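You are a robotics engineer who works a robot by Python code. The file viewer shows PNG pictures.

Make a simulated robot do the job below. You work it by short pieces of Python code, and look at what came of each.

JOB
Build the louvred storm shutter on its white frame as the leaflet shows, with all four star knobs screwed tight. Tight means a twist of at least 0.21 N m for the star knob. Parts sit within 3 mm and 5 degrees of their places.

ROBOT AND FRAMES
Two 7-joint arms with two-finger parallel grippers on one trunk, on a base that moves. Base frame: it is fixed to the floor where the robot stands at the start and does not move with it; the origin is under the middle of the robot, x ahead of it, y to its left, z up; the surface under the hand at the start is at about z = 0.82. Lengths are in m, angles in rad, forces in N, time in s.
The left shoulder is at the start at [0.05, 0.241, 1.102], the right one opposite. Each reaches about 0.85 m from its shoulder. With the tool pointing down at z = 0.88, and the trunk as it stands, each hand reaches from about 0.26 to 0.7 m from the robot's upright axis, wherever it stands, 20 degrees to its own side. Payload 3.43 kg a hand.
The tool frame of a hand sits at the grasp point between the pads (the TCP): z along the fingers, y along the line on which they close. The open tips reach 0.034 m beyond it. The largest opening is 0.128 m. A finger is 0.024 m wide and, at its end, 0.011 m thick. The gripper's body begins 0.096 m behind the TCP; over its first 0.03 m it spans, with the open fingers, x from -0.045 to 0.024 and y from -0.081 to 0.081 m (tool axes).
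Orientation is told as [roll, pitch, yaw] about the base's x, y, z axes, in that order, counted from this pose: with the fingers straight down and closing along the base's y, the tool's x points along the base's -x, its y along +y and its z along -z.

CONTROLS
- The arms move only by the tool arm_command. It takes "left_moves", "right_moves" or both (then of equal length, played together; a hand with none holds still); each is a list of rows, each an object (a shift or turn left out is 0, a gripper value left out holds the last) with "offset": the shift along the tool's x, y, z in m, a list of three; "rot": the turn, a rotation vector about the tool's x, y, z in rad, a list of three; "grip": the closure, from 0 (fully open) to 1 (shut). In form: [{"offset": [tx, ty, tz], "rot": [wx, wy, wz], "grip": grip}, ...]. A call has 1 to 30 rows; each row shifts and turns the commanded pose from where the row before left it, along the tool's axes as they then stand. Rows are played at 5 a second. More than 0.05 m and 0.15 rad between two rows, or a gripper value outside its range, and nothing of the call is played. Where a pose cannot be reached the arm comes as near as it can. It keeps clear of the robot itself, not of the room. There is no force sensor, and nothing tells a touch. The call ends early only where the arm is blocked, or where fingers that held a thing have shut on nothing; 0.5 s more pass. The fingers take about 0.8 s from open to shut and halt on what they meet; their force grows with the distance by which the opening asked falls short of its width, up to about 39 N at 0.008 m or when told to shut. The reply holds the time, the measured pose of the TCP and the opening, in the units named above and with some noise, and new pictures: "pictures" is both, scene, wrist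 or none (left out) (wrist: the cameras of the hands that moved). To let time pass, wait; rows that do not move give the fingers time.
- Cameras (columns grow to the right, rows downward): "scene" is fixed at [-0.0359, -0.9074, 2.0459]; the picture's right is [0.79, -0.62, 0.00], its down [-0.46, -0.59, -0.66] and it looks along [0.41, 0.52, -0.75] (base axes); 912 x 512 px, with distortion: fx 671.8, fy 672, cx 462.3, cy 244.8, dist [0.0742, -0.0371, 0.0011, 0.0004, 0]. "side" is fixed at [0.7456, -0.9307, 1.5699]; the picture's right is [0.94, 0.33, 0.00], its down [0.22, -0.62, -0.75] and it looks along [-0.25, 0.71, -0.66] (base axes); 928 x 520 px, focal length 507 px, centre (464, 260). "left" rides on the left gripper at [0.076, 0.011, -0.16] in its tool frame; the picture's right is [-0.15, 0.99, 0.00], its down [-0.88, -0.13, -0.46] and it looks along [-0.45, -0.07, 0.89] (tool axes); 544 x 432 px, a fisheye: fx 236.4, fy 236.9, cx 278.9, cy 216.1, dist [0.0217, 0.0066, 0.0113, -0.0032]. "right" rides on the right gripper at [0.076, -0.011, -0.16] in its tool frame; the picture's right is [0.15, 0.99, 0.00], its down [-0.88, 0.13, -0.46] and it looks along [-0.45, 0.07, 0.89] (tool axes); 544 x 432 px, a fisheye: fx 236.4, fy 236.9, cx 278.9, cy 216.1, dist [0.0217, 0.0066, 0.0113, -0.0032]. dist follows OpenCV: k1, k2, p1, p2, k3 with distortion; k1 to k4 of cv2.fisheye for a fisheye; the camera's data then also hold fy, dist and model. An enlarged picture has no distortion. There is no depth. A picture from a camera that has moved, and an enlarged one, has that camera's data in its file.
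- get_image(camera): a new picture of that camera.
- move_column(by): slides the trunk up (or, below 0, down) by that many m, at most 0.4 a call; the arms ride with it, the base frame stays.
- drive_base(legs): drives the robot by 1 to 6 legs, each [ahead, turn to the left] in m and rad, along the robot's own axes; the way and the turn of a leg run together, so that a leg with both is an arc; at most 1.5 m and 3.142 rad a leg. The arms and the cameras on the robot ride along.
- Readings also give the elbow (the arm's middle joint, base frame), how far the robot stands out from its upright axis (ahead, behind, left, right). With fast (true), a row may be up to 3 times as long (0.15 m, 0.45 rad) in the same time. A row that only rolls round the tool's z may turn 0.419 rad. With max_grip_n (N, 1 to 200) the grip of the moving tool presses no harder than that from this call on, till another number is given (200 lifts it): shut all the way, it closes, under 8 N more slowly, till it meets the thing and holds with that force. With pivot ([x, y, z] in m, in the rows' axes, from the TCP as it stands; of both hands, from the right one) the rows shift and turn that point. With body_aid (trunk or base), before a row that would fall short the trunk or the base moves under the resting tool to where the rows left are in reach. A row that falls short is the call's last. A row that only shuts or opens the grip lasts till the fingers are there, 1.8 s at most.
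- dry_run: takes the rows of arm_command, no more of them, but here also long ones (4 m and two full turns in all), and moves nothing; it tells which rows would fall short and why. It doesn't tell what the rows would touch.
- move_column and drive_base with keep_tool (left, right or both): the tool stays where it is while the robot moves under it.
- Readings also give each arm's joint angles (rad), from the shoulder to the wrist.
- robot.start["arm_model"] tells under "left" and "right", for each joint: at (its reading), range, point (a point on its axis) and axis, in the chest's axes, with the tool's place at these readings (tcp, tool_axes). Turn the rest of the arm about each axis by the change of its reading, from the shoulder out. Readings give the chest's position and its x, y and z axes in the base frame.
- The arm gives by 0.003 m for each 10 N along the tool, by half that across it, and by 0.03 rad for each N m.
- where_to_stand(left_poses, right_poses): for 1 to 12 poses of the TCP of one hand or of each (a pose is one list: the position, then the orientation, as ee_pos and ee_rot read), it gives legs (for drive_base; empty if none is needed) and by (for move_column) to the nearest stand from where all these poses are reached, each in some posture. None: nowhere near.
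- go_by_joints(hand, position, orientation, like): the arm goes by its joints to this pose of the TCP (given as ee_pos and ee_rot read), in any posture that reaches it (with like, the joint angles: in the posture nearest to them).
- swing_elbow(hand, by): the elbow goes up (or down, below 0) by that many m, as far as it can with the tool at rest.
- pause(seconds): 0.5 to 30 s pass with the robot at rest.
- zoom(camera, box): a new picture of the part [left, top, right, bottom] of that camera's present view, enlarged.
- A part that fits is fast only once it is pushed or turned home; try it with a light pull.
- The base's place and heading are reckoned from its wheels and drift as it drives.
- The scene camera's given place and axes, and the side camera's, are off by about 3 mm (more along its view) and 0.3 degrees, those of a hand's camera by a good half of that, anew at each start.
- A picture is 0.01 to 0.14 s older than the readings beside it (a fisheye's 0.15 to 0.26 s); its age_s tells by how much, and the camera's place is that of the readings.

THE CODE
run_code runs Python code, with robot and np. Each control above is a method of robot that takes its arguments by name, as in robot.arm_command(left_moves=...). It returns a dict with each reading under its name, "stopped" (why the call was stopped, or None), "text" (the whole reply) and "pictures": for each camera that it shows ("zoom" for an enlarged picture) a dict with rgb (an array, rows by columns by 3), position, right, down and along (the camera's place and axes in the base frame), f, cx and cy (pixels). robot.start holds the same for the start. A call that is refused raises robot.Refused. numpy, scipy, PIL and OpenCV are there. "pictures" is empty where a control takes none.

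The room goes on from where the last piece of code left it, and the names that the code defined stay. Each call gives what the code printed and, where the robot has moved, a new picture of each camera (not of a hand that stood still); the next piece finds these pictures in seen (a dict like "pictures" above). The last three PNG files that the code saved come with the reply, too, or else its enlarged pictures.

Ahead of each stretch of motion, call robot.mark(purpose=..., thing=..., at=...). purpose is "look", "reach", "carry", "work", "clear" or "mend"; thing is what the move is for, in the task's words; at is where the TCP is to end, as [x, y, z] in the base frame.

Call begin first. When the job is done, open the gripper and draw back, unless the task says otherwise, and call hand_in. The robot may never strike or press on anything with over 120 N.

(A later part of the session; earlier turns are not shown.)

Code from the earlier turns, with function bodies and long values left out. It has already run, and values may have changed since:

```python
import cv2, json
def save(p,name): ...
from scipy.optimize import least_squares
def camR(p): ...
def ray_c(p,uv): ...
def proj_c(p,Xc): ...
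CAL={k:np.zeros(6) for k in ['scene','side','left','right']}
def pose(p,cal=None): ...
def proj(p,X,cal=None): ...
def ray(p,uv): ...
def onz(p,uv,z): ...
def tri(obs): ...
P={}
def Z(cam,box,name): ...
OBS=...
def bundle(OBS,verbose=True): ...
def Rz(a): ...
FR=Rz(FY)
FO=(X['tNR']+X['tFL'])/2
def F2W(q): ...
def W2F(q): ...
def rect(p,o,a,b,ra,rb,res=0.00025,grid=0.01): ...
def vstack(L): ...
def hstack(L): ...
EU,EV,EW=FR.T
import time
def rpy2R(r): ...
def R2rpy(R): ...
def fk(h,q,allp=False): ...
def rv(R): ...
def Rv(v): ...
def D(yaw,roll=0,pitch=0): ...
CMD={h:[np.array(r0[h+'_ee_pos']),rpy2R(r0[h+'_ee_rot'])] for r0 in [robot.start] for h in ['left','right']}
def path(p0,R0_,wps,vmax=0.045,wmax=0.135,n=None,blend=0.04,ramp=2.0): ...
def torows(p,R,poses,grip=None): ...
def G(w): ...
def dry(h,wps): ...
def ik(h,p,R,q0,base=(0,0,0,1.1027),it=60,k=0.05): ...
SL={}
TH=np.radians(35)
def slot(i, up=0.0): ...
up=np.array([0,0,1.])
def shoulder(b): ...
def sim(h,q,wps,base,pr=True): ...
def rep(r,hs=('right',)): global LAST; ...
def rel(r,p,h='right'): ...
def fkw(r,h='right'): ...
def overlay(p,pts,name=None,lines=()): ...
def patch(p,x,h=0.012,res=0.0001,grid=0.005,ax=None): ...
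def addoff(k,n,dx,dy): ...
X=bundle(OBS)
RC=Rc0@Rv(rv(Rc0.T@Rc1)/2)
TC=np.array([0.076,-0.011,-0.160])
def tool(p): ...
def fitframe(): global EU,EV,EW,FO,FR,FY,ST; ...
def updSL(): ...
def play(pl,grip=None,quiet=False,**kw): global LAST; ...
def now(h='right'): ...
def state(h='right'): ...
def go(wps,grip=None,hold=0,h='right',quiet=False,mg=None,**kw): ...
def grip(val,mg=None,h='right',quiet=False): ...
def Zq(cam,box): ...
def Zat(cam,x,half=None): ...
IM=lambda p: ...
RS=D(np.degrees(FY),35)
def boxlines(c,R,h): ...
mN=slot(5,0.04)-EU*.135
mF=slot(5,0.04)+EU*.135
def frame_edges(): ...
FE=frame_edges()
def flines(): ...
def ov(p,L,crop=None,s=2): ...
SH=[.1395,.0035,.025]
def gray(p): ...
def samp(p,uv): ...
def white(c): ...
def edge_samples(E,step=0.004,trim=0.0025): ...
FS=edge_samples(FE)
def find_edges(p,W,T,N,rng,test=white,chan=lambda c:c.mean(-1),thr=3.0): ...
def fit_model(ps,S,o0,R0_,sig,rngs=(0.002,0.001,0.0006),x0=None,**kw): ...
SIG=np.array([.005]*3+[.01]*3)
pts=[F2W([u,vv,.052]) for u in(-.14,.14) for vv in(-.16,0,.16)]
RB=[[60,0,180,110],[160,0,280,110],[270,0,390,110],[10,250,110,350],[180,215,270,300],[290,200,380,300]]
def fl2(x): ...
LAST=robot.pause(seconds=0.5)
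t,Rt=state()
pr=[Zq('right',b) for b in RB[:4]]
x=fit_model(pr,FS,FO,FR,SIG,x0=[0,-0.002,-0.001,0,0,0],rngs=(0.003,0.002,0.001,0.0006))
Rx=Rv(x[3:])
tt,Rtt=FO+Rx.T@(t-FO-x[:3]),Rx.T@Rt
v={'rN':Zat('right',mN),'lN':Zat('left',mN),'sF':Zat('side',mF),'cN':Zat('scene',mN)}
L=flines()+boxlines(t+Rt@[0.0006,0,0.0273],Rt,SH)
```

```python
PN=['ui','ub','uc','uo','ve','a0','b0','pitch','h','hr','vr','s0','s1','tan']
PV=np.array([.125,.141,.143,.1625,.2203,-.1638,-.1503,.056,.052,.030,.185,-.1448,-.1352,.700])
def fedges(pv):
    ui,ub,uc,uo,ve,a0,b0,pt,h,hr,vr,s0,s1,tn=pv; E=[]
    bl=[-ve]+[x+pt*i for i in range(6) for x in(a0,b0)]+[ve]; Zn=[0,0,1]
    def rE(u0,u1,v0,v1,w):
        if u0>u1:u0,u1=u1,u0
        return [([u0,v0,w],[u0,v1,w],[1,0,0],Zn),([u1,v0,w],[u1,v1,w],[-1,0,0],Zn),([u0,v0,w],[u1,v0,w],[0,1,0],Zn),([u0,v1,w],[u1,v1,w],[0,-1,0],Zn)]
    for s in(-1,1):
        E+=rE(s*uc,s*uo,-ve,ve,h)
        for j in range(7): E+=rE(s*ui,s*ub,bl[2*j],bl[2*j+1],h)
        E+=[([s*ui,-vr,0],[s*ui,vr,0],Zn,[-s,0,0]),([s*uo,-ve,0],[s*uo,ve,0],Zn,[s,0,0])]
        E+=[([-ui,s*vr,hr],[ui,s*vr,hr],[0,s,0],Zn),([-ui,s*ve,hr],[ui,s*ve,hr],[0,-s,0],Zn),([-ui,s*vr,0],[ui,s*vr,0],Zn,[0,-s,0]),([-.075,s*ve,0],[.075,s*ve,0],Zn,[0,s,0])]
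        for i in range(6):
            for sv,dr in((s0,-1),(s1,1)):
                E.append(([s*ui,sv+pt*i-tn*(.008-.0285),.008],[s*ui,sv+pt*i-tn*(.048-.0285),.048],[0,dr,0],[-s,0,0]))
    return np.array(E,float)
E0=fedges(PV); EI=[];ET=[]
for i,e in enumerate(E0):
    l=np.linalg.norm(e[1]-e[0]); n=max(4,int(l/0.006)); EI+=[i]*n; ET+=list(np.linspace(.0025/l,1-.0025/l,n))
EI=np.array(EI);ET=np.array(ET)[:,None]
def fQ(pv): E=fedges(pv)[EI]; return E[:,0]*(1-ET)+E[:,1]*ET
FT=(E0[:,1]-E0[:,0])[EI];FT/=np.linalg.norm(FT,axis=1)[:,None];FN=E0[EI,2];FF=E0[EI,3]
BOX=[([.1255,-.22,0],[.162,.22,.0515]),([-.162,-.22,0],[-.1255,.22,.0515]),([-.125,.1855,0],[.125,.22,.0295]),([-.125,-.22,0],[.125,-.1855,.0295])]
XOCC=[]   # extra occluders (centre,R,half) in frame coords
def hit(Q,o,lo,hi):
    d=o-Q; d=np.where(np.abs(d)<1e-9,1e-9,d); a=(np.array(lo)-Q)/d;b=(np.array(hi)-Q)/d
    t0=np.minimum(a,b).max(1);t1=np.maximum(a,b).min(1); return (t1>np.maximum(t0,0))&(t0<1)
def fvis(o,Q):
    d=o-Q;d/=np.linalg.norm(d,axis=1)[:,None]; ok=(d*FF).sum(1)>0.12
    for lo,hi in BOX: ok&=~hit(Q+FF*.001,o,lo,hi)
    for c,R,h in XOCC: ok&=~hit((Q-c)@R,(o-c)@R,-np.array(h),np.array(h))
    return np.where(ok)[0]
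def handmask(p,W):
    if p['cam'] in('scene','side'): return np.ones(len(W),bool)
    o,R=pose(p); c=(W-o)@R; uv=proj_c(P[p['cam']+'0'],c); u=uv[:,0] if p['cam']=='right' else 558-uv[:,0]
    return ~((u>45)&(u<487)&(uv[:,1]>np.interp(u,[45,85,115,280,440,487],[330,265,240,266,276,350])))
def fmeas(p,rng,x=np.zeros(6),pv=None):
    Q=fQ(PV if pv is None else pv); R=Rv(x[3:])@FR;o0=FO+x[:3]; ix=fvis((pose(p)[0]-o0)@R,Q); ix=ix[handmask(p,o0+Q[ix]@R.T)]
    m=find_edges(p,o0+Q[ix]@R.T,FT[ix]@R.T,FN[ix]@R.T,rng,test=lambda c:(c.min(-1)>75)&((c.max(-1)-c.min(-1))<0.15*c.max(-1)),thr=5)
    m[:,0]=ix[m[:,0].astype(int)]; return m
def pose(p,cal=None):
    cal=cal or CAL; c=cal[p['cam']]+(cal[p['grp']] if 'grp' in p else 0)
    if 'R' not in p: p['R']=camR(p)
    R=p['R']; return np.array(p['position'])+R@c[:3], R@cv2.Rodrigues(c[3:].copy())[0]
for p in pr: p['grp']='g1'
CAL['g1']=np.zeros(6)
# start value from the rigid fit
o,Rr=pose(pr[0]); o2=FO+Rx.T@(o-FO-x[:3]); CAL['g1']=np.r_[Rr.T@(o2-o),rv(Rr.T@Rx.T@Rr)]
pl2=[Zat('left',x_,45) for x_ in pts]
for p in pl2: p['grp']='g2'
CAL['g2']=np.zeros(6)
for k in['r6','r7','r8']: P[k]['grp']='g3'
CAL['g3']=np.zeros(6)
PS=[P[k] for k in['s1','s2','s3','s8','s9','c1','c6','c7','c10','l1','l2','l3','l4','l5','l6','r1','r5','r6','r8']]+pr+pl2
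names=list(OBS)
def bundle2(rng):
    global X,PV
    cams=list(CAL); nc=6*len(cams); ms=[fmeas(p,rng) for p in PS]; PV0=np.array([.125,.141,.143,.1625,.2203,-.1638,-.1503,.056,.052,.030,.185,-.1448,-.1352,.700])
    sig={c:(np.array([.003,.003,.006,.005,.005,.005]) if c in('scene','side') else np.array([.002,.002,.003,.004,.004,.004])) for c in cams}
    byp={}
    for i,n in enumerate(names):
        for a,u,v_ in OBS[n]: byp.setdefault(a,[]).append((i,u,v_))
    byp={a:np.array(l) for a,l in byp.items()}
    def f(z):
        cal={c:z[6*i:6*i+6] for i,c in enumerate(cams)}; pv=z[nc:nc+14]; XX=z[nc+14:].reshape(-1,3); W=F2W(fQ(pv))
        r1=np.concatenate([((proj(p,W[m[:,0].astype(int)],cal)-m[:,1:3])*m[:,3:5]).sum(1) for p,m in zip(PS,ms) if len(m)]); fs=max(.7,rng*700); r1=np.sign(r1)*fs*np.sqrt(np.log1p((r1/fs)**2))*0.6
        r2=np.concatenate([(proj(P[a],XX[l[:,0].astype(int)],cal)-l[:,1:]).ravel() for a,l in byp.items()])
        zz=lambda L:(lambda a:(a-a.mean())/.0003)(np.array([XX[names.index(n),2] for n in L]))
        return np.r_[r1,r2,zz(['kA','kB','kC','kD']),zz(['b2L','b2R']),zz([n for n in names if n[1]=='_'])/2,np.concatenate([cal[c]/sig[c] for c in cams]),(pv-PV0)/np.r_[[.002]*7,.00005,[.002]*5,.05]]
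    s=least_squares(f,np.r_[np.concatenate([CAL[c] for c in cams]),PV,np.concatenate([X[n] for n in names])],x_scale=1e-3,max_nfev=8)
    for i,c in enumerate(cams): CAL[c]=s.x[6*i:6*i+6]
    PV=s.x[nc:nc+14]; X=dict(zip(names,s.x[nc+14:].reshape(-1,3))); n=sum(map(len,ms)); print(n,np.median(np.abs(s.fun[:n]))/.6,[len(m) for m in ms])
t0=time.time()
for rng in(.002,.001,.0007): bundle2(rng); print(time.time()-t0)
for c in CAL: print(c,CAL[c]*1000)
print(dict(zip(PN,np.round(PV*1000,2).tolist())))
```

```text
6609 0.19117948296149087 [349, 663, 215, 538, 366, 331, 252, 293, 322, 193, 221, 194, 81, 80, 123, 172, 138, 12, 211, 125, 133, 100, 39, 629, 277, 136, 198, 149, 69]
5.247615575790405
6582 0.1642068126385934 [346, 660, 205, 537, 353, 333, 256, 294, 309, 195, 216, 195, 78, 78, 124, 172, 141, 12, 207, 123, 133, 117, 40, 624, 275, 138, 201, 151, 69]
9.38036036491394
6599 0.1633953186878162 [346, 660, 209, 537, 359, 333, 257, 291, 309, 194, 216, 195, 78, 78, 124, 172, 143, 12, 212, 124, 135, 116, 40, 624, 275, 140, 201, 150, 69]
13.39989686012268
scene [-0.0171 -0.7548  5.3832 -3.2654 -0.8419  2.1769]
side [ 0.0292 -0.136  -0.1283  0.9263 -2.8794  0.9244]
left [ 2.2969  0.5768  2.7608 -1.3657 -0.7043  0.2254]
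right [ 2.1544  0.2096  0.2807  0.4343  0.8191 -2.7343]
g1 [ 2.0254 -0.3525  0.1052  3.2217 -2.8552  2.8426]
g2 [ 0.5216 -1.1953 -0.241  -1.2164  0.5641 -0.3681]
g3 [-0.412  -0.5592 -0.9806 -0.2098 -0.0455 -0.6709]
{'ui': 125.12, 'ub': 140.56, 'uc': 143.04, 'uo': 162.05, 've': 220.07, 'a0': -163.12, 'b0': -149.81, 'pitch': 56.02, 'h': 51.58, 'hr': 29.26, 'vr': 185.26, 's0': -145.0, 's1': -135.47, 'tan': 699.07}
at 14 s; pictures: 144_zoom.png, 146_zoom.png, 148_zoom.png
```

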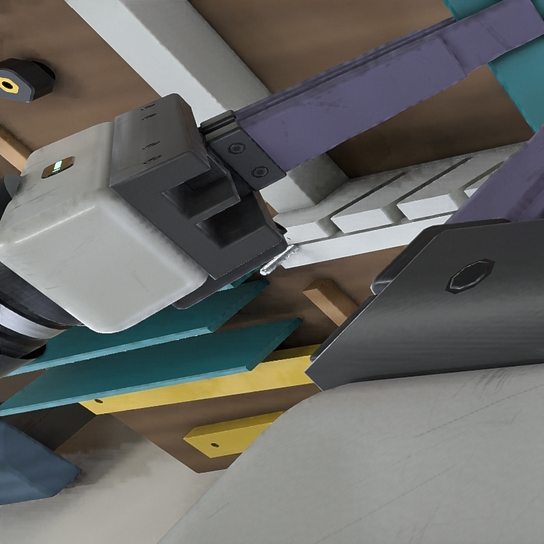

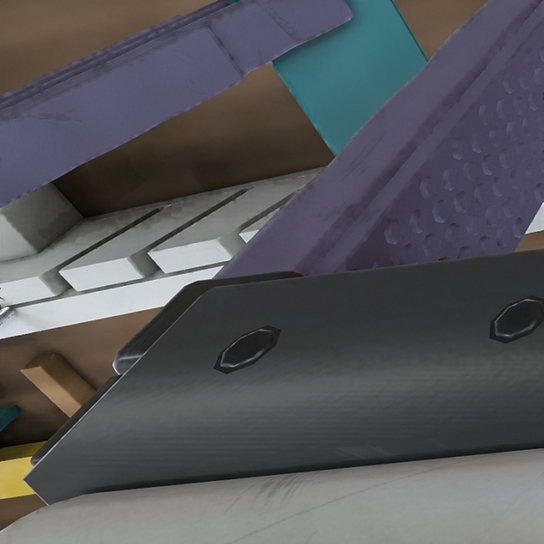

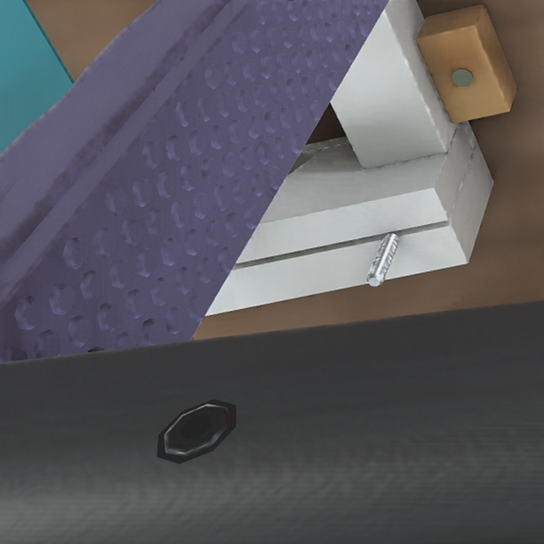

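```python
for n in ['tNR','tNL','tFL','tFR','sc1','sc2','sc3']: print(n,W2F(X[n])*1000)
for n in ['kA','kB','kC','kD','b1L','b1R','b2L','b2R','B_L','B_R','F_L','F_R']: print(n,X[n])
# finger corners in the true camera frame, expressed in nominal tool axes
def ttool0(p):
    o,R=pose(p); R=R@RC.T; return o-R@TC,R
for key,os_ in [('r9',[[('r9',332,193),('s12',226,352)],[('r9',333,368),('s12',191,398)],[('r10',187,150),('c11',306,379)],[('r10',138,309),('c11',370,436),('s12',606,470)]]),('r5',[[('s11',573,284),('c9',309,256),('r5',404,219)],[('s11',628,293),('c9',355,230),('r5',391,261)],[('s11',398,483),('c9',529,483)],[('s11',455,496),('c9',576,455)]])]:
    P['r9']['grp']=P['r10']['grp']='g3'
    a_,R_=ttool0(P[key])
    for o in os_:
        x_,e=tri([(P[a],(u,v_)) for a,u,v_ in o]); print(R_.T@(x_-a_)*1000,e)
from scipy.spatial import ConvexHull
def slatV(hl=.1395,ht=.0035,hh=.025,c=.0013):
    return np.array([[sx*hl,sy*y,sz*z] for sx in(-1,1) for sy in(-1,1) for sz in(-1,1) for y,z in((ht,hh-c),(ht-c,hh))])
def teal(c): return (c[...,1]>c[...,0]*1.22+3)&(c[...,2]>c[...,0]*1.22+3)
def yellow(c): return (c[...,2]<c[...,1]*.62)&(c[...,1]>c[...,0]*.74)&(c[...,0]>60)
def sil(p,V,c,R,rng,test):
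    W=c+V@R.T; o,Rc=pose(p); dep=((W-o)@Rc)[:,2]
    if dep.min()<.01: return np.zeros((0,7))
    uv=proj(p,W); hv=ConvexHull(uv).vertices; out=[]; H,Wd=p['rgb'].shape[:2]
    for i,j in zip(hv,np.roll(hv,-1)):
        l=np.linalg.norm(uv[j]-uv[i])
        if l<7: continue
        t=(uv[j]-uv[i])/l; n=np.array([-t[1],t[0]])
        if n@(uv.mean(0)-uv[i])<0:n=-n
        ss=np.linspace(.12,.88,int(np.clip(l/6,4,80))) if l<200 else np.linspace(.01,.99,int(min(l/10,120)))
        Q=V[i]+ss[:,None]*(V[j]-V[i]); U=proj(p,c+Q@R.T)
        for q,u in zip(Q,U):
            if not(8<u[0]<Wd-8 and 8<u[1]<H-8): continue
            r=max(3,rng*p['f']/((c+R@q-o)@Rc[:,2])); s=np.arange(-r,r,.25); cc=samp(p,u+s[:,None]*n); ins=test(cc)
            k=np.where(ins[1:]&~ins[:-1])[0]
            if len(k)==0: continue
            k=k[np.argmin(np.abs(s[k]))]; s=s[k]+np.arange(-4,4.1,.25); cc=samp(p,u+s[:,None]*n); dv=cc[-1]-cc[0]
            if np.linalg.norm(dv)<25 or test(cc[0]) or not test(cc[-1]): continue
            if cc[0][2]>cc[0][1]*1.18 : continue  # a finger
            g=np.gradient(cc@dv); w=np.clip(g-g.max()*.5,0,None); out.append((*q,*(u+(s*w).sum()/w.sum()*n),*n))
    return np.array(out).reshape(-1,7)
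def fit_sil(ps,V,c,R,test=teal,rngs=(.004,.002,.001),sig=np.array([.003]*3+[.01]*3),pr_=True):
    x=np.zeros(6)
    for rng in rngs:
        ms=[sil(p,V,c+R@x[:3],R@Rv(x[3:]),rng,test) for p in ps]
        def f(x):
            r=np.concatenate([((proj(p,c+R@x[:3]+m[:,:3]@(R@Rv(x[3:])).T)-m[:,3:5])*m[:,5:7]).sum(1) for p,m in zip(ps,ms) if len(m)])
            fs=max(.7,rng*700); return np.r_[np.sign(r)*fs*np.sqrt(np.log1p((r/fs)**2))*.5,x/sig]
        s=least_squares(f,x,x_scale=1e-3);x=s.x
    if pr_: print('  sil n',[len(m) for m in ms],'med px',round(np.median(np.abs(s.fun[:-6]))*2,2),'x',np.round(x*1000,2),'sd',np.round(np.sqrt(np.diag(np.linalg.inv(s.jac.T@s.jac)))*1000,2))
    return c+R@x[:3],R@Rv(x[3:])
def slot(i,up=0.0): return F2W(np.array([0,-0.14023+0.05602*i,0.0285])+up*np.array([0,-np.sin(TH),np.cos(TH)]))
v['lN']['grp']='g2'; v['rN']['grp']='g1'
c0=slot(5,0.063)
for ks in [['cN','sF'],['cN','sF','lN'],['cN','sF','lN','rN']]:
    c,R=fit_sil([v[k] for k in ks],slatV(),c0+RS@[0,.002,0],RS); print(ks,RS.T@(c-c0)*1000,rv(RS.T@R)*1000)
def hull(p,V,c,R):
    W=c+V@R.T; hv=ConvexHull(proj(p,W)).vertices; return [(W[i],W[j]) for i,j in zip(hv,np.roll(hv,-1))]
def flines(): return [(F2W(e[0]),F2W(e[1])) for e in fedges(PV) if e[3][2]==1]
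a_,R_=ttool0(v['rN']); print('slat in cam-tool',R_.T@(c-a_)*1000,rv(R_.T@R)*1000); print('cam-tool vs want',RS.T@(a_-slot(5,.09))*1000,rv(RS.T@R_)*1000)
hstack([ov(v[k],flines()+hull(v[k],slatV(),c,R),(m,200),3 if k[0] in'cs' else 2) for k,m in [('cN',mN),('sF',mF),('lN',mN+up*.01),('rN',mN+up*.01)]]).save('a.png')
```

```text
tNR [-143.6783 -195.5264   75.1607]
tNL [-143.5951  195.7609   75.6835]
tFL [143.5158 195.05    76.1109]
tFR [ 143.7583 -196.5928   75.4895]
sc1 [-100.0344 -233.0497   18.7734]
sc2 [ 100.1923 -233.4402   18.84  ]
sc3 [-99.7829 233.9281  17.7909]
kA [ 0.4734 -0.255   0.8388]
kB [ 0.4655 -0.4797  0.8387]
kC [ 0.5366 -0.4621  0.8388]
kD [ 0.6938 -0.0496  0.8388]
b1L [ 0.7839 -0.1011  0.8476]
b1R [ 0.825  -0.4908  0.8334]
b2L [ 0.8676 -0.0399  0.8323]
b2R [ 0.9127 -0.4295  0.8323]
B_L [ 0.3428 -0.2224  0.8706]
B_R [ 0.3864 -0.4975  0.8711]
F_L [ 0.7546 -0.235   0.8708]
F_R [ 0.7816 -0.5119  0.8706]
[ 11.3639 -66.354   34.5771] [0.0, 0.0]
[-11.6491 -65.6576  32.1191] [0.2, 0.2]
[11.7056 63.6088 32.5141] [0.0, 0.0]
[-11.4212  63.6326  32.6613] [0.1, 0.1, 0.1]
[11.415  63.6594 33.1829] [0.4, 0.2, 0.5]
[-11.6297  63.9432  33.5141] [0.5, 0.9, 0.4]
[ 11.2781 -76.3152  32.1367] [0.0, 0.0]
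[-10.9339 -76.8086  32.4026] [0.4, 0.4]
  sil n [74, 83] med px 0.19 x [ 0.79  0.24  0.63 -0.43  0.32  0.99] sd [0.21 0.26 0.76 3.22 5.98 2.45]
['cN', 'sF'] [0.7907 2.2429 0.6306] [-0.4273  0.3229  0.9944]
  sil n [74, 83, 69] med px 0.2 x [ 0.74  0.23  0.76 -0.39 -3.93  2.  ] sd [0.12 0.17 0.39 3.17 3.69 1.88]
['cN', 'sF', 'lN'] [0.744  2.2322 0.758 ] [-0.3867 -3.9333  1.9969]
  sil n [74, 83, 69, 56] med px 0.39 x [ 0.5   0.26  0.69  2.58 -5.41  3.45] sd [0.08 0.17 0.37 2.5  3.62 1.64]
['cN', 'sF', 'lN', 'rN'] [0.502  2.2554 0.6885] [ 2.5846 -5.4104  3.448 ]
slat in cam-tool [-0.2092 -1.3096 27.1587] [-1.2784 -7.0603  2.6265]
cam-tool vs want [0.6651 3.6699 0.5347] [3.8578 1.6555 0.8341]
at 14 s; pictures: a.png
```

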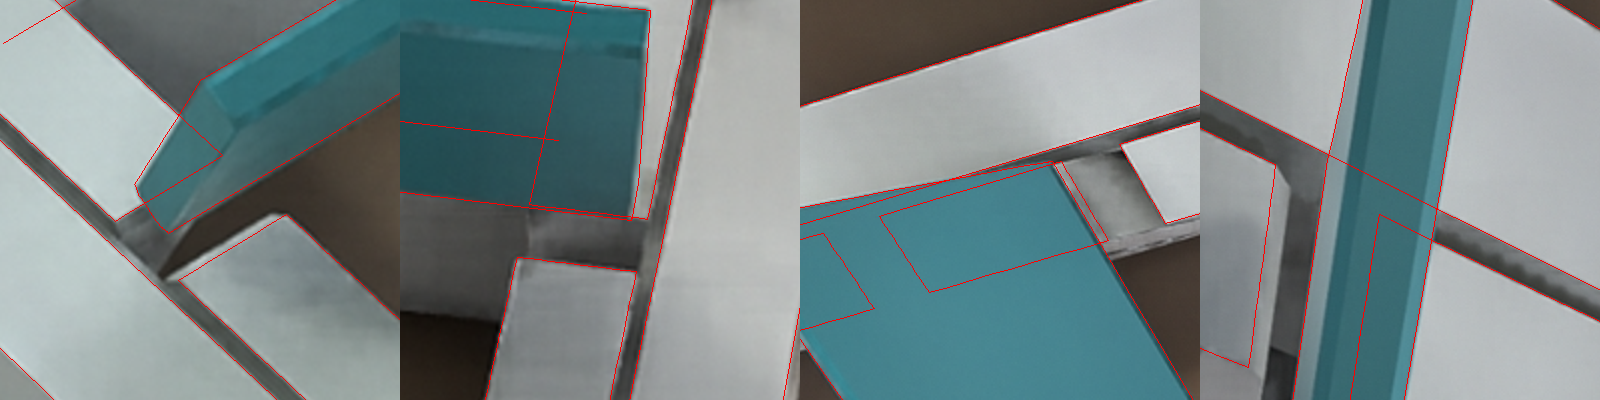

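```python
TOFF=np.array([0,-0.00125,0])
def ttool(p):
    a,R=ttool0(p); return a+R@TOFF,R
e=np.array([0.0006,0.00225,0.0007])
p0=CMD['right'][0]-RS@e
go([(p0+RS@[0,0,0.005],RS,0.001),(p0+RS@[0,0,0.0635],RS)],vmax=0.010,hold=1)
def meas_slat(i,c0,extra=(),show='a.png'):
    ps=[Zat(cam,c0+s*EU*.10) for cam in('scene','side') for s in(-1,1)]+list(extra)
    c,R=fit_sil(ps,slatV(),c0,RS); print('  slat err',np.round(RS.T@(c-c0)*1000,2),np.round(rv(RS.T@R)*1000,1))
    ms=[c0-EU*.125,c0+EU*.125]*2+[c0-EU*.125]*len(extra)
    hstack([ov(p,hull(p,slatV(),c,R)+flines(),(m,170),2) for p,m in zip(ps,ms)]).save(show); return c,R
pp=[Zat('left',mN),Zat('right',mN)]; hstack([IM(p) for p in pp]).save('a.png')
vstack([IM(Zat('side',slot(5)+EU*.05)),IM(Zat('scene',slot(5)-EU*.05))]).save('b.png')
```

```text
t 16.1 stopped None chest [0.0003, 0.0, 1.1023]
  right [0.4484 0.2068 0.8703] [34.9   0.04  5.48] open 0.0063 q [1.4, -0.042, -1.459, 1.248, -1.518, 1.068, -2.021] | err mm [-0.8  0.4 -0.4] mrad [-1.8  0.5 -1.4]
at 16 s; pictures: scene, right, side, a.png, b.png
```

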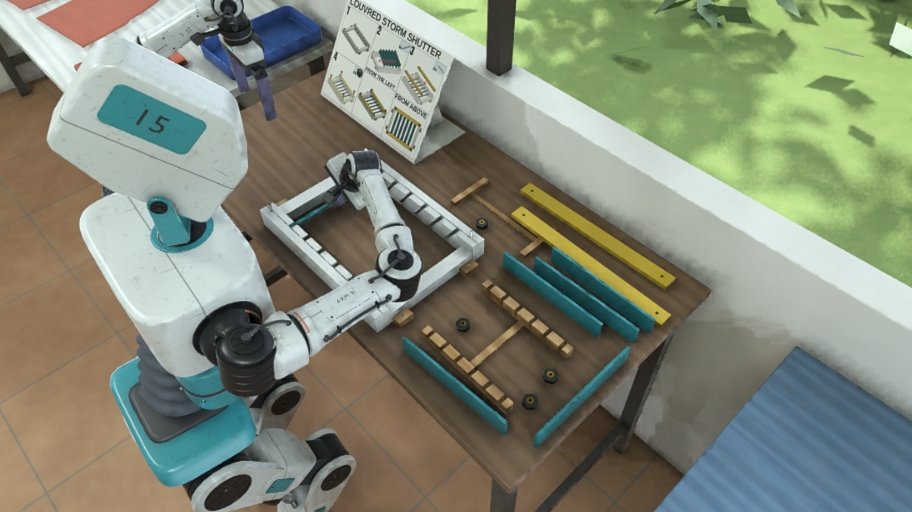

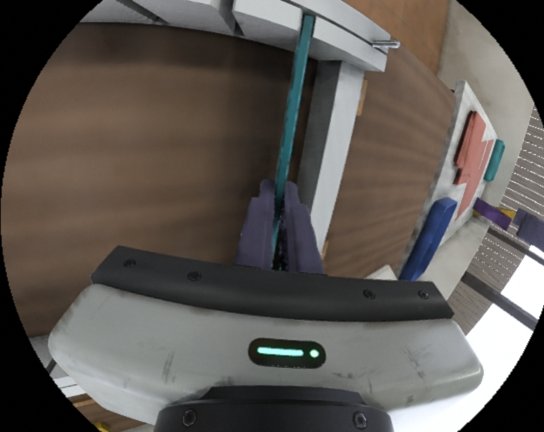

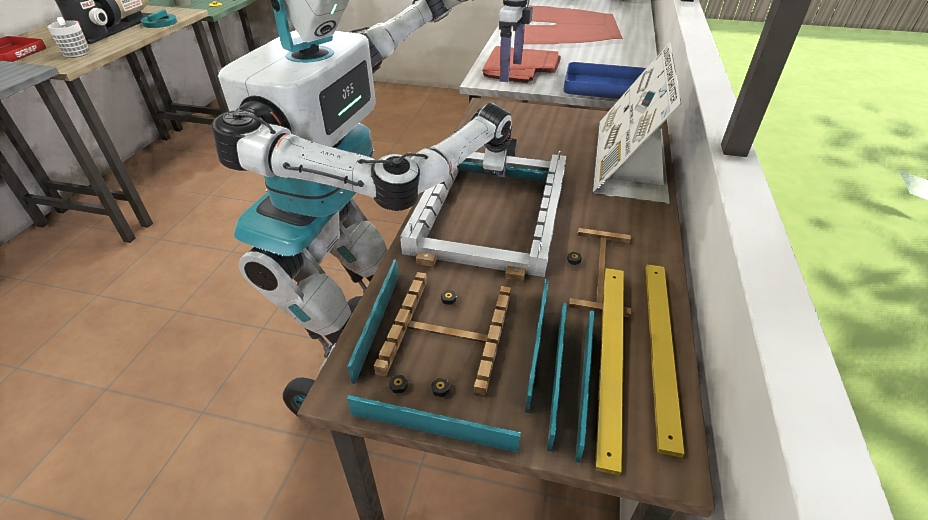

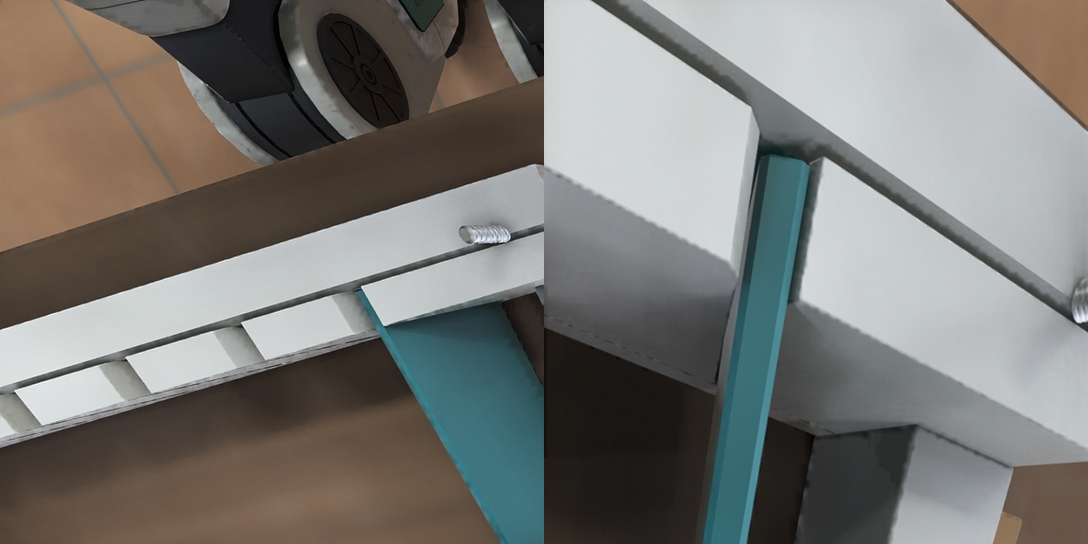

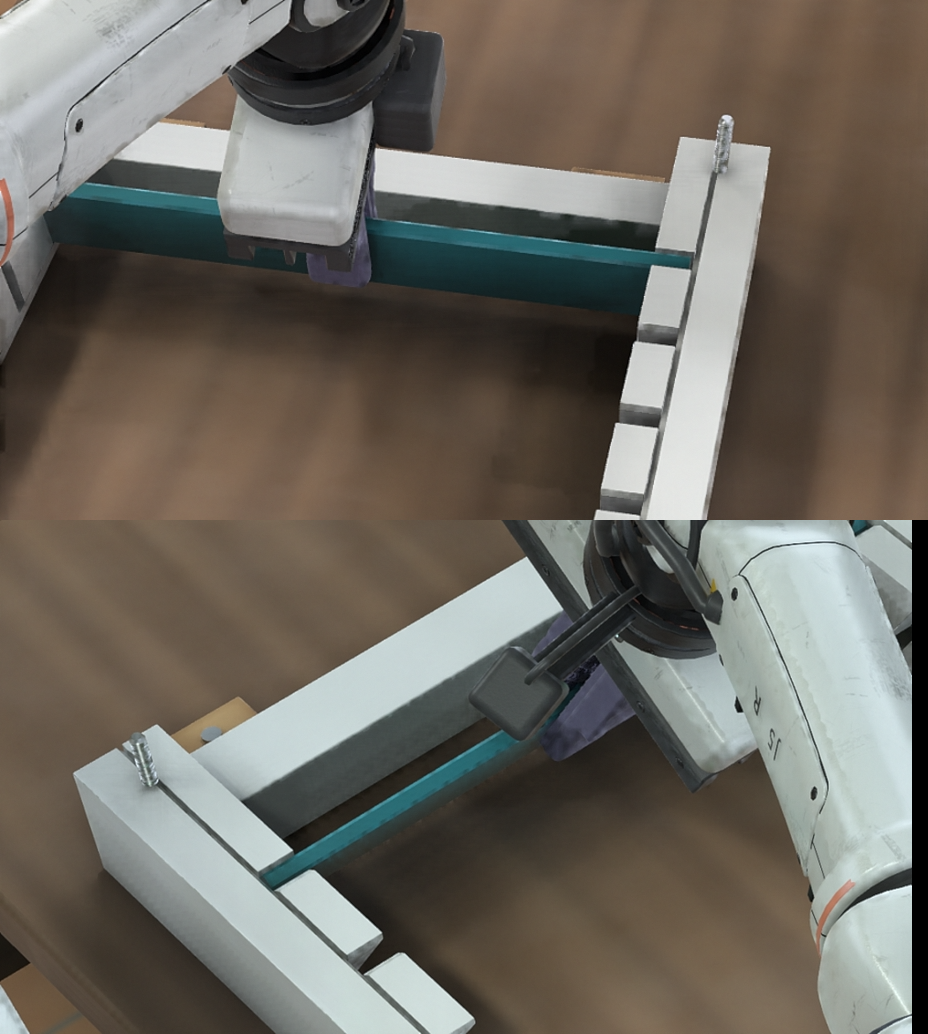

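```python
updSL()
def release_and_reach(n,name,dw=np.zeros(3),dyaw=0,stop=0.0):
    p,R=CMD['right']; back=p-R[:,2]*0.09
    robot.mark(purpose='clear',thing='seated slat',at=back.tolist())
    grip(G(0.022),quiet=True)
    g=SL[n][0]+up*0.002+dw; Rg=D(SL[n][1]+dyaw)
    robot.mark(purpose='reach',thing=name,at=g.tolist())
    go([(back,R,0.04),(g+up*0.09,Rg,0.04),(g+up*stop,Rg)],hold=1)
    return g,Rg
gB,RB_=release_and_reach('B','second slat')
```

```text
t 20.8 stopped None chest [-0.0002, 0.0008, 1.1059]
  right [ 0.3656 -0.3592  0.8713] [ -0.18   0.03 -80.91] open 0.0221 q [1.543, 1.386, -1.536, 2.107, -1.569, 1.581, -1.007] | err mm [ 1.   0.8 -1.4] mrad [0.1 3.3 1.3]
at 21 s; pictures: scene, right, side
```

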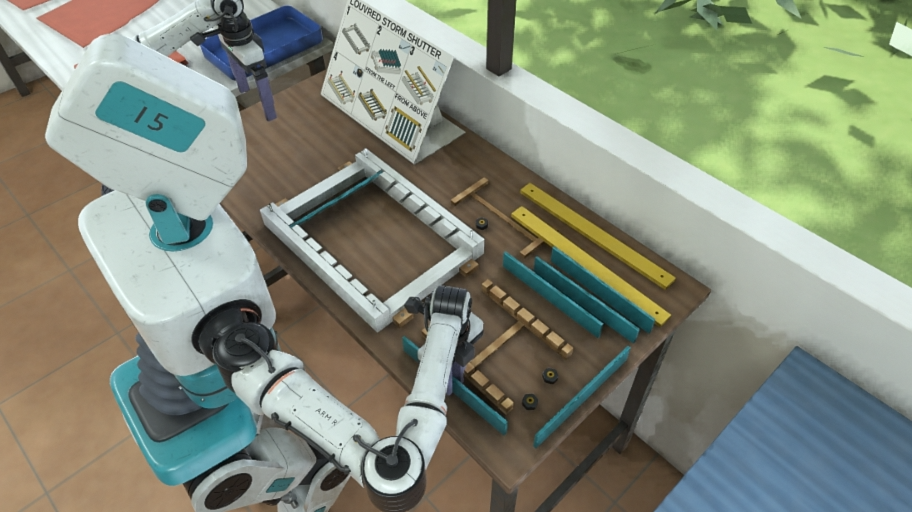

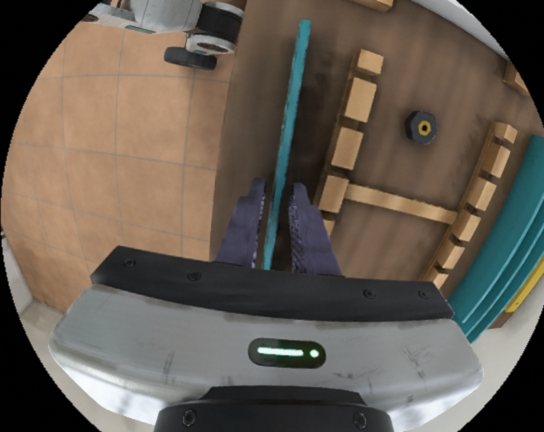

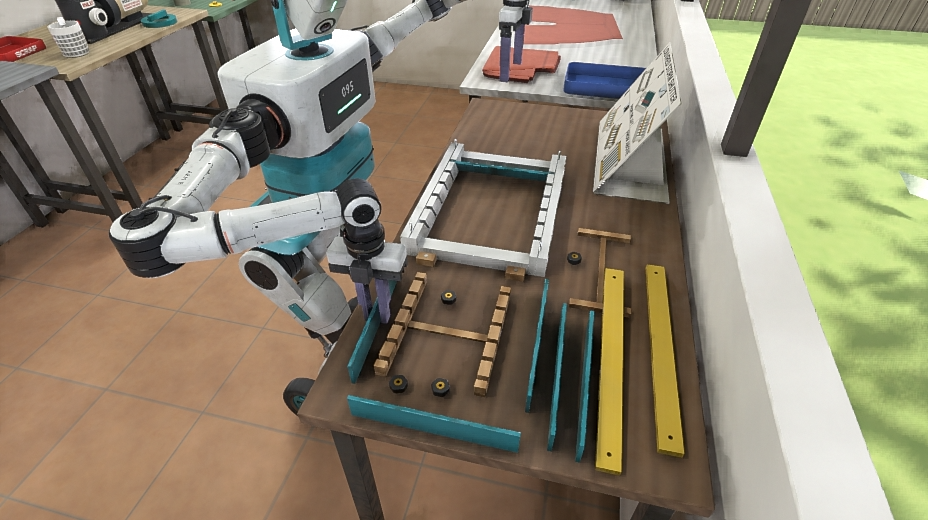

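```python
def meas_slat(i,upv=0.063,guess=np.zeros(3),show='a.png'):
    c0=slot(i,upv)
    ps=[Zat(cam,c0+s*EU*.10) for cam in('scene','side') for s in(-1,1)]
    c,R=fit_sil(ps,slatV(),c0+RS@guess,RS,rngs=(.006,.004,.002,.001)); print('  slat err',np.round(RS.T@(c-c0)*1000,2),np.round(rv(RS.T@R)*1000,1))
    ms=[c0-EU*.125,c0+EU*.125]*2
    hstack([ov(p,hull(p,slatV(),c,R)+flines(),(m,170),2) for p,m in zip(ps,ms)]).save(show); return c,R
def carry_slat(i,name,e,dR=np.eye(3)):
    grip(1.0,quiet=True); g,Rg=CMD['right']; print('opening',LAST['right_opening'])
    robot.mark(purpose='carry',thing=name,at=slot(i,0.027).tolist())
    go([(g+up*0.115,Rg,0.04),(slot(i,0.15)-RS@e,dR@RS,0.04),(slot(i,0.09)-RS@e,dR@RS)],hold=2)
carry_slat(4,'second slat',np.array([-0.0005,0.002,-0.0005]))
c,R=meas_slat(4)
```

```text
opening 0.006
t 26.8 stopped None chest [-0.0001, 0.0004, 1.1031]
  right [0.4598 0.1139 0.9219] [34.95 -0.    5.34] open 0.006 q [1.47, 0.237, -1.393, 1.491, -1.421, 1.162, -2.033] | err mm [ 2.8 -1.  -0.1] mrad [-0.8 -0.2 -3.8]
  sil n [69, 34, 44, 57] med px 0.09 x [-2.17 -0.22 -0.06  3.93  4.48  0.98] sd [0.25 0.19 0.55 3.07 5.41 2.14]
  slat err [-2.17 -0.22 -0.06] [3.9 4.5 1. ]
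at 27 s; pictures: scene, right, side, a.png
```

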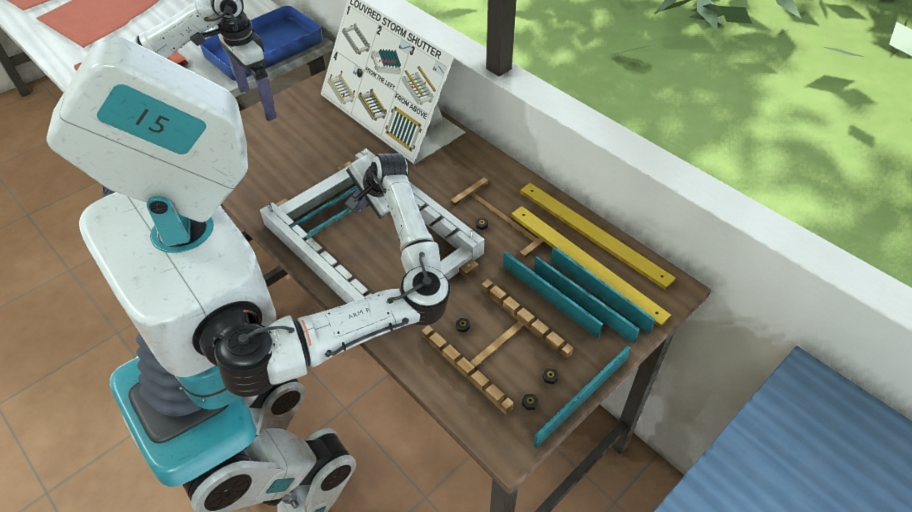

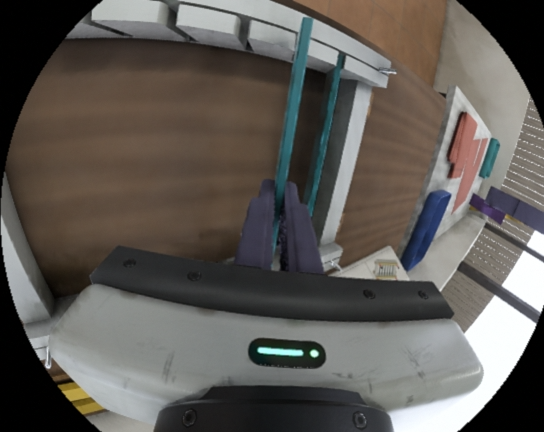

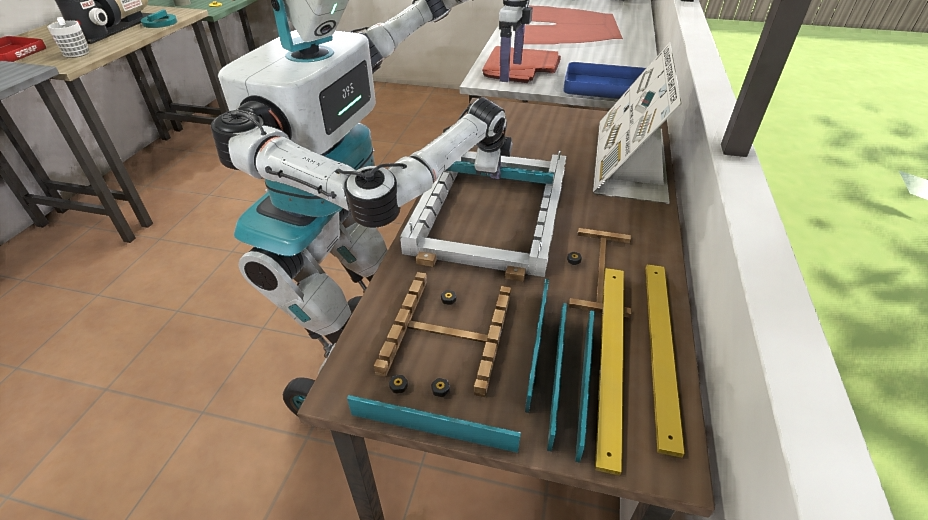

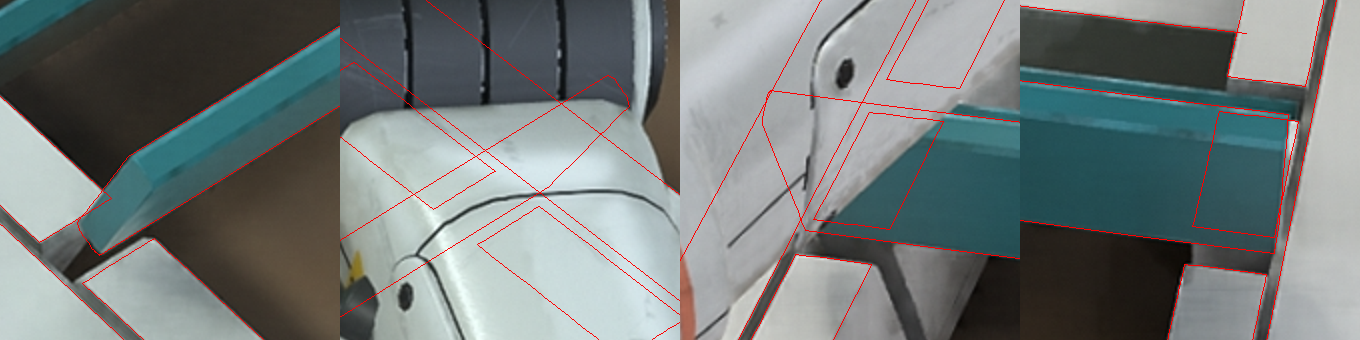

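```python
def insert(i,c,R,rot=True):
    c0=slot(i,0.063); p,Rc=CMD['right']; w=rv(RS@R.T); wt=RS.T@w
    wt=np.where(np.abs(wt)>[.008,.008,.004],wt,0); dR=Rv(RS@wt); p0=c0+dR@(p-c); Rn=dR@Rc
    go([(p0+RS@[0,0,0.004],Rn,0.001),(p0+RS@[0,0,0.0635],Rn)],vmax=0.010,wmax=.02,hold=1)
    hstack([IM(Zat('right',slot(i,.02)-EU*.135)),IM(Zat('side',slot(i)+EU*.05))]).save('a.png')
insert(4,c,R)
```

```text
t 29.2 stopped None chest [-0.0001, 0.0004, 1.1031]
  right [0.4529 0.1517 0.8696] [34.97  0.    5.41] open 0.006 q [1.391, 0.136, -1.459, 1.417, -1.504, 1.07, -2.028] | err mm [ 1.6  0.5 -0.4] mrad [-0.5 -0.  -2.6]
at 29 s; pictures: scene, right, side, a.png
```

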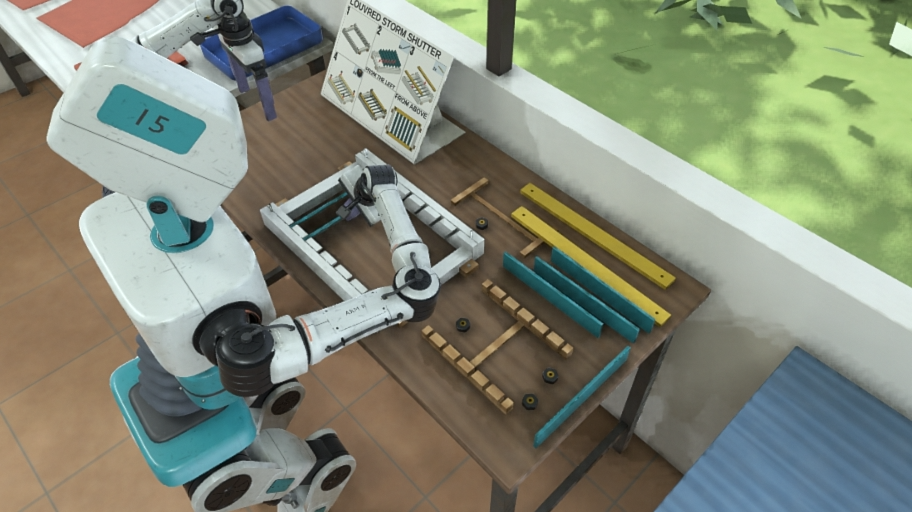

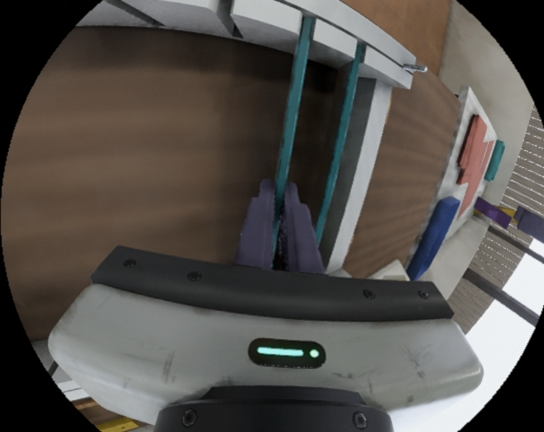

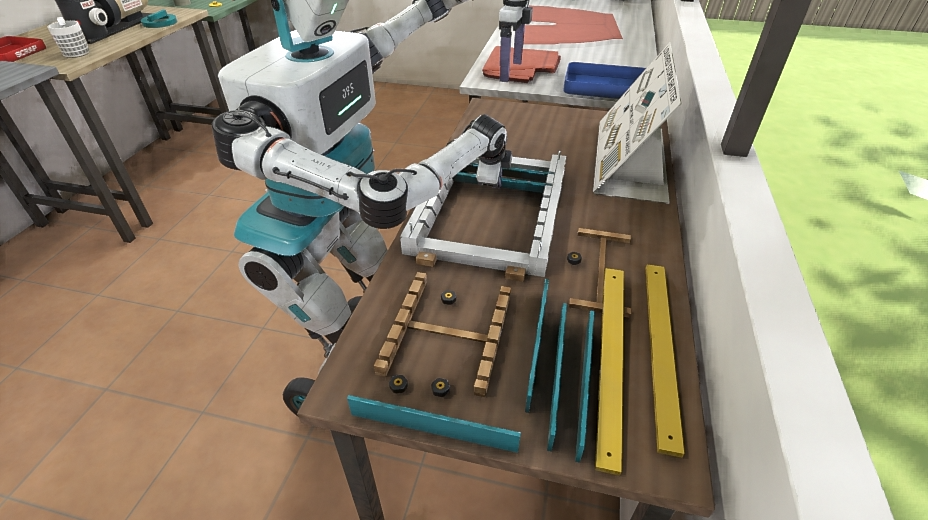

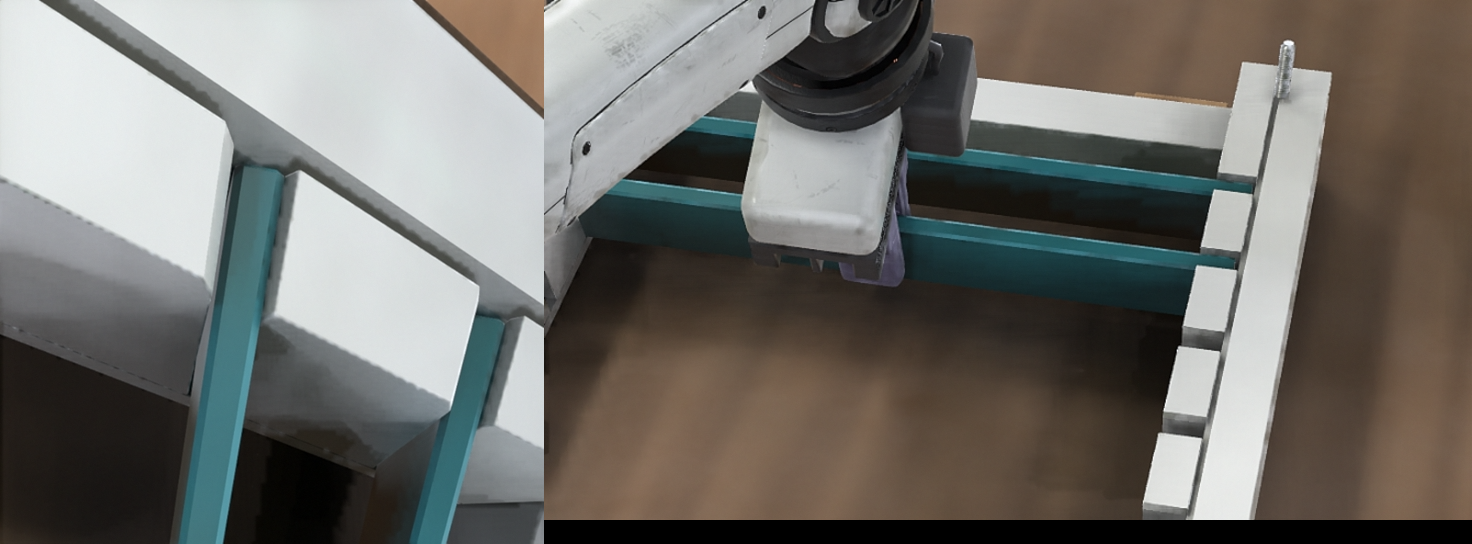

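```python
B2=np.array([0.085,-0.17,np.radians(25)])
hC=SL['C'][0]+up*0.125; RCs=D(SL['C'][1])
pre=Rz(-B2[2])@(hC-[B2[0],B2[1],0]); Rpre=Rz(-B2[2])@RCs
p,R=CMD['right']; back=p-R[:,2]*0.10
r=dry('right',[(back,R),(pre,Rpre)])
assert 'every row' in r['text']
robot.mark(purpose='clear',thing='second slat',at=pre.tolist())
grip(G(0.022),quiet=True)
go([(back,R,0.05),(pre,Rpre)])
a=np.arctan2(B2[1],B2[0])
robot.mark(purpose='reach',thing='third slat',at=(SL['C'][0]+up*.002).tolist())
r=robot.drive_base(legs=[[0,float(a)],[float(np.hypot(*B2[:2])),0],[0,float(B2[2]-a)]]); LAST=r; print(r['text'])
```

```text
every row is in reach
t 34.4 stopped None chest [-0.0001, 0.0005, 1.1028]
  right [ 0.2687 -0.531   0.9973] [ -0.18  -0.01 -19.8 ] open 0.0217 q [1.609, 1.808, -1.168, 1.911, -1.428, 1.99, -2.663] | err mm [ 0.6 -0.1  1.6] mrad [-3.   0.8 -2.3]
time: 43.1
left_ee_pos: [0.6642, -0.3097, 1.0615]
left_ee_rot: [0.0, 0.001, -1.102]
left_opening: 0.128
left_joint angles: [2.203, 1.271, -1.726, 1.611, -1.356, 2.011, -2.766]
left_elbow: [0.6186, -0.0415, 1.1656]
right_ee_pos: [-0.2715, -0.6391, 0.9956]
right_ee_rot: [-0.003, -0.001, -1.446]
right_opening: 0.0217
right_joint angles: [1.607, 1.806, -1.166, 1.909, -1.428, 1.99, -2.663]
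right_elbow: [-0.4089, -0.4011, 1.1089]
trunk travel left (down, up): [-0.273, 0.128]
robot x, y, heading: [0.0812, -0.1558, -1.096]
stands out: [0.444, 0.28, 0.589, 0.6]
chest position: [0.0801, -0.1586, 1.1031]
chest axes: [[0.4529, -0.8916, 0.0], [0.8916, 0.4529, 0.0], [0.0, 0.0, 1.0]]
stopped in leg 2: the robot was blocked (the scanner: something stands in the base's way); the commanded pose is now the measured one
at 43 s; pictures: scene, right, left, side
```

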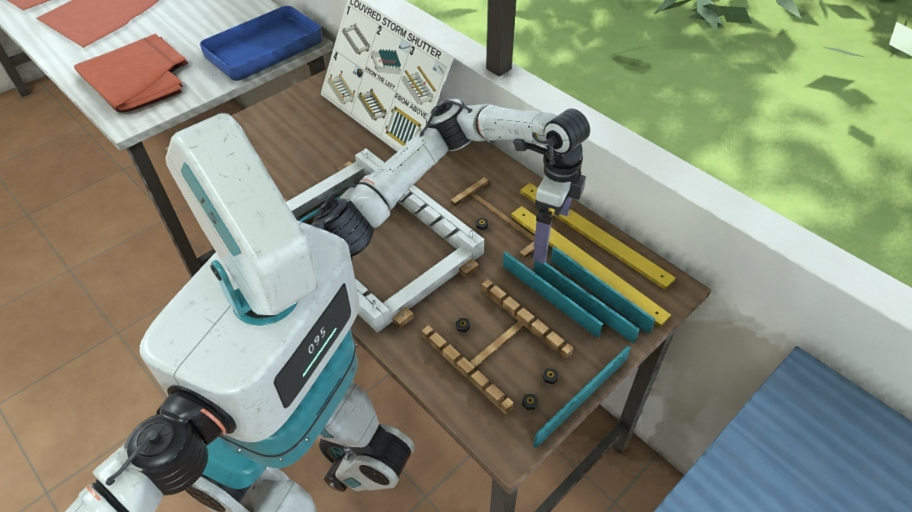

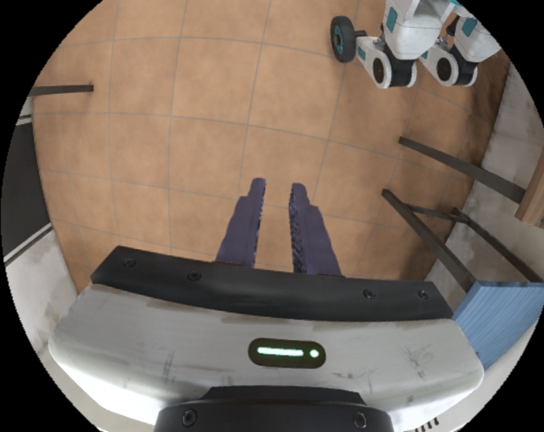

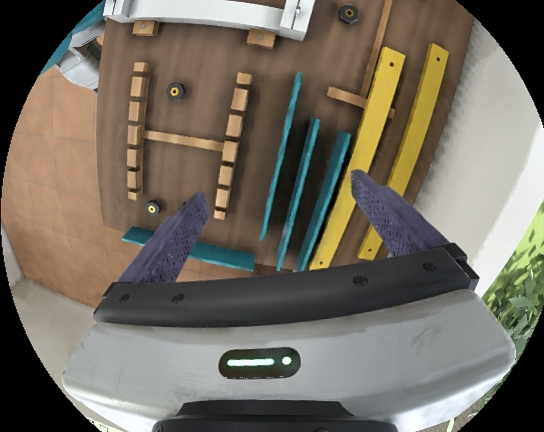

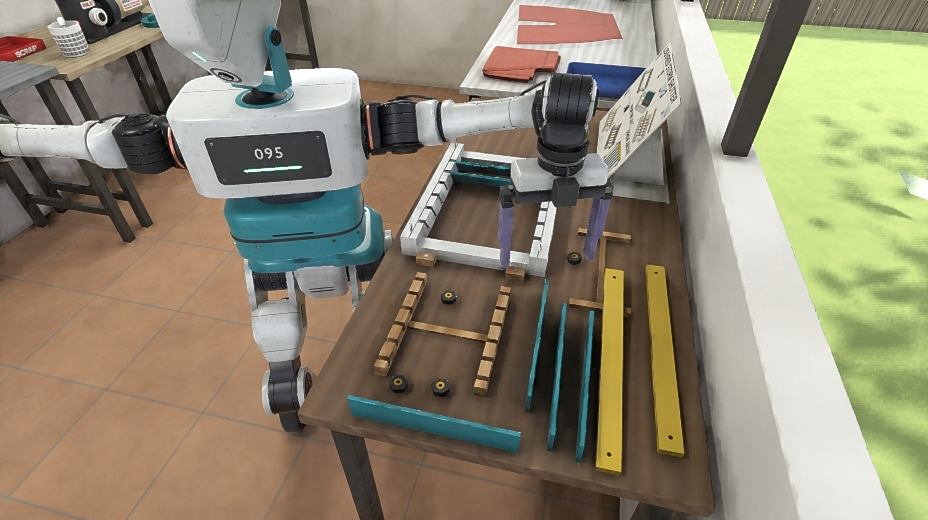

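```python
Z('side',[215,170,435,330],'s13');Z('scene',[190,320,430,490],'c12');Z('left',[30,0,150,110],'l7')
LP=[Zq('left',b) for b in [[280,0,400,110],[370,20,470,120],[290,190,400,290],[230,190,330,290],[110,170,210,260],[130,0,290,120]]]
save(P['s13'],'a.png');save(P['c12'],'b.png');save(P['l7'],'c.png')
```

```text
at 43 s; pictures: a.png, b.png, c.png
```

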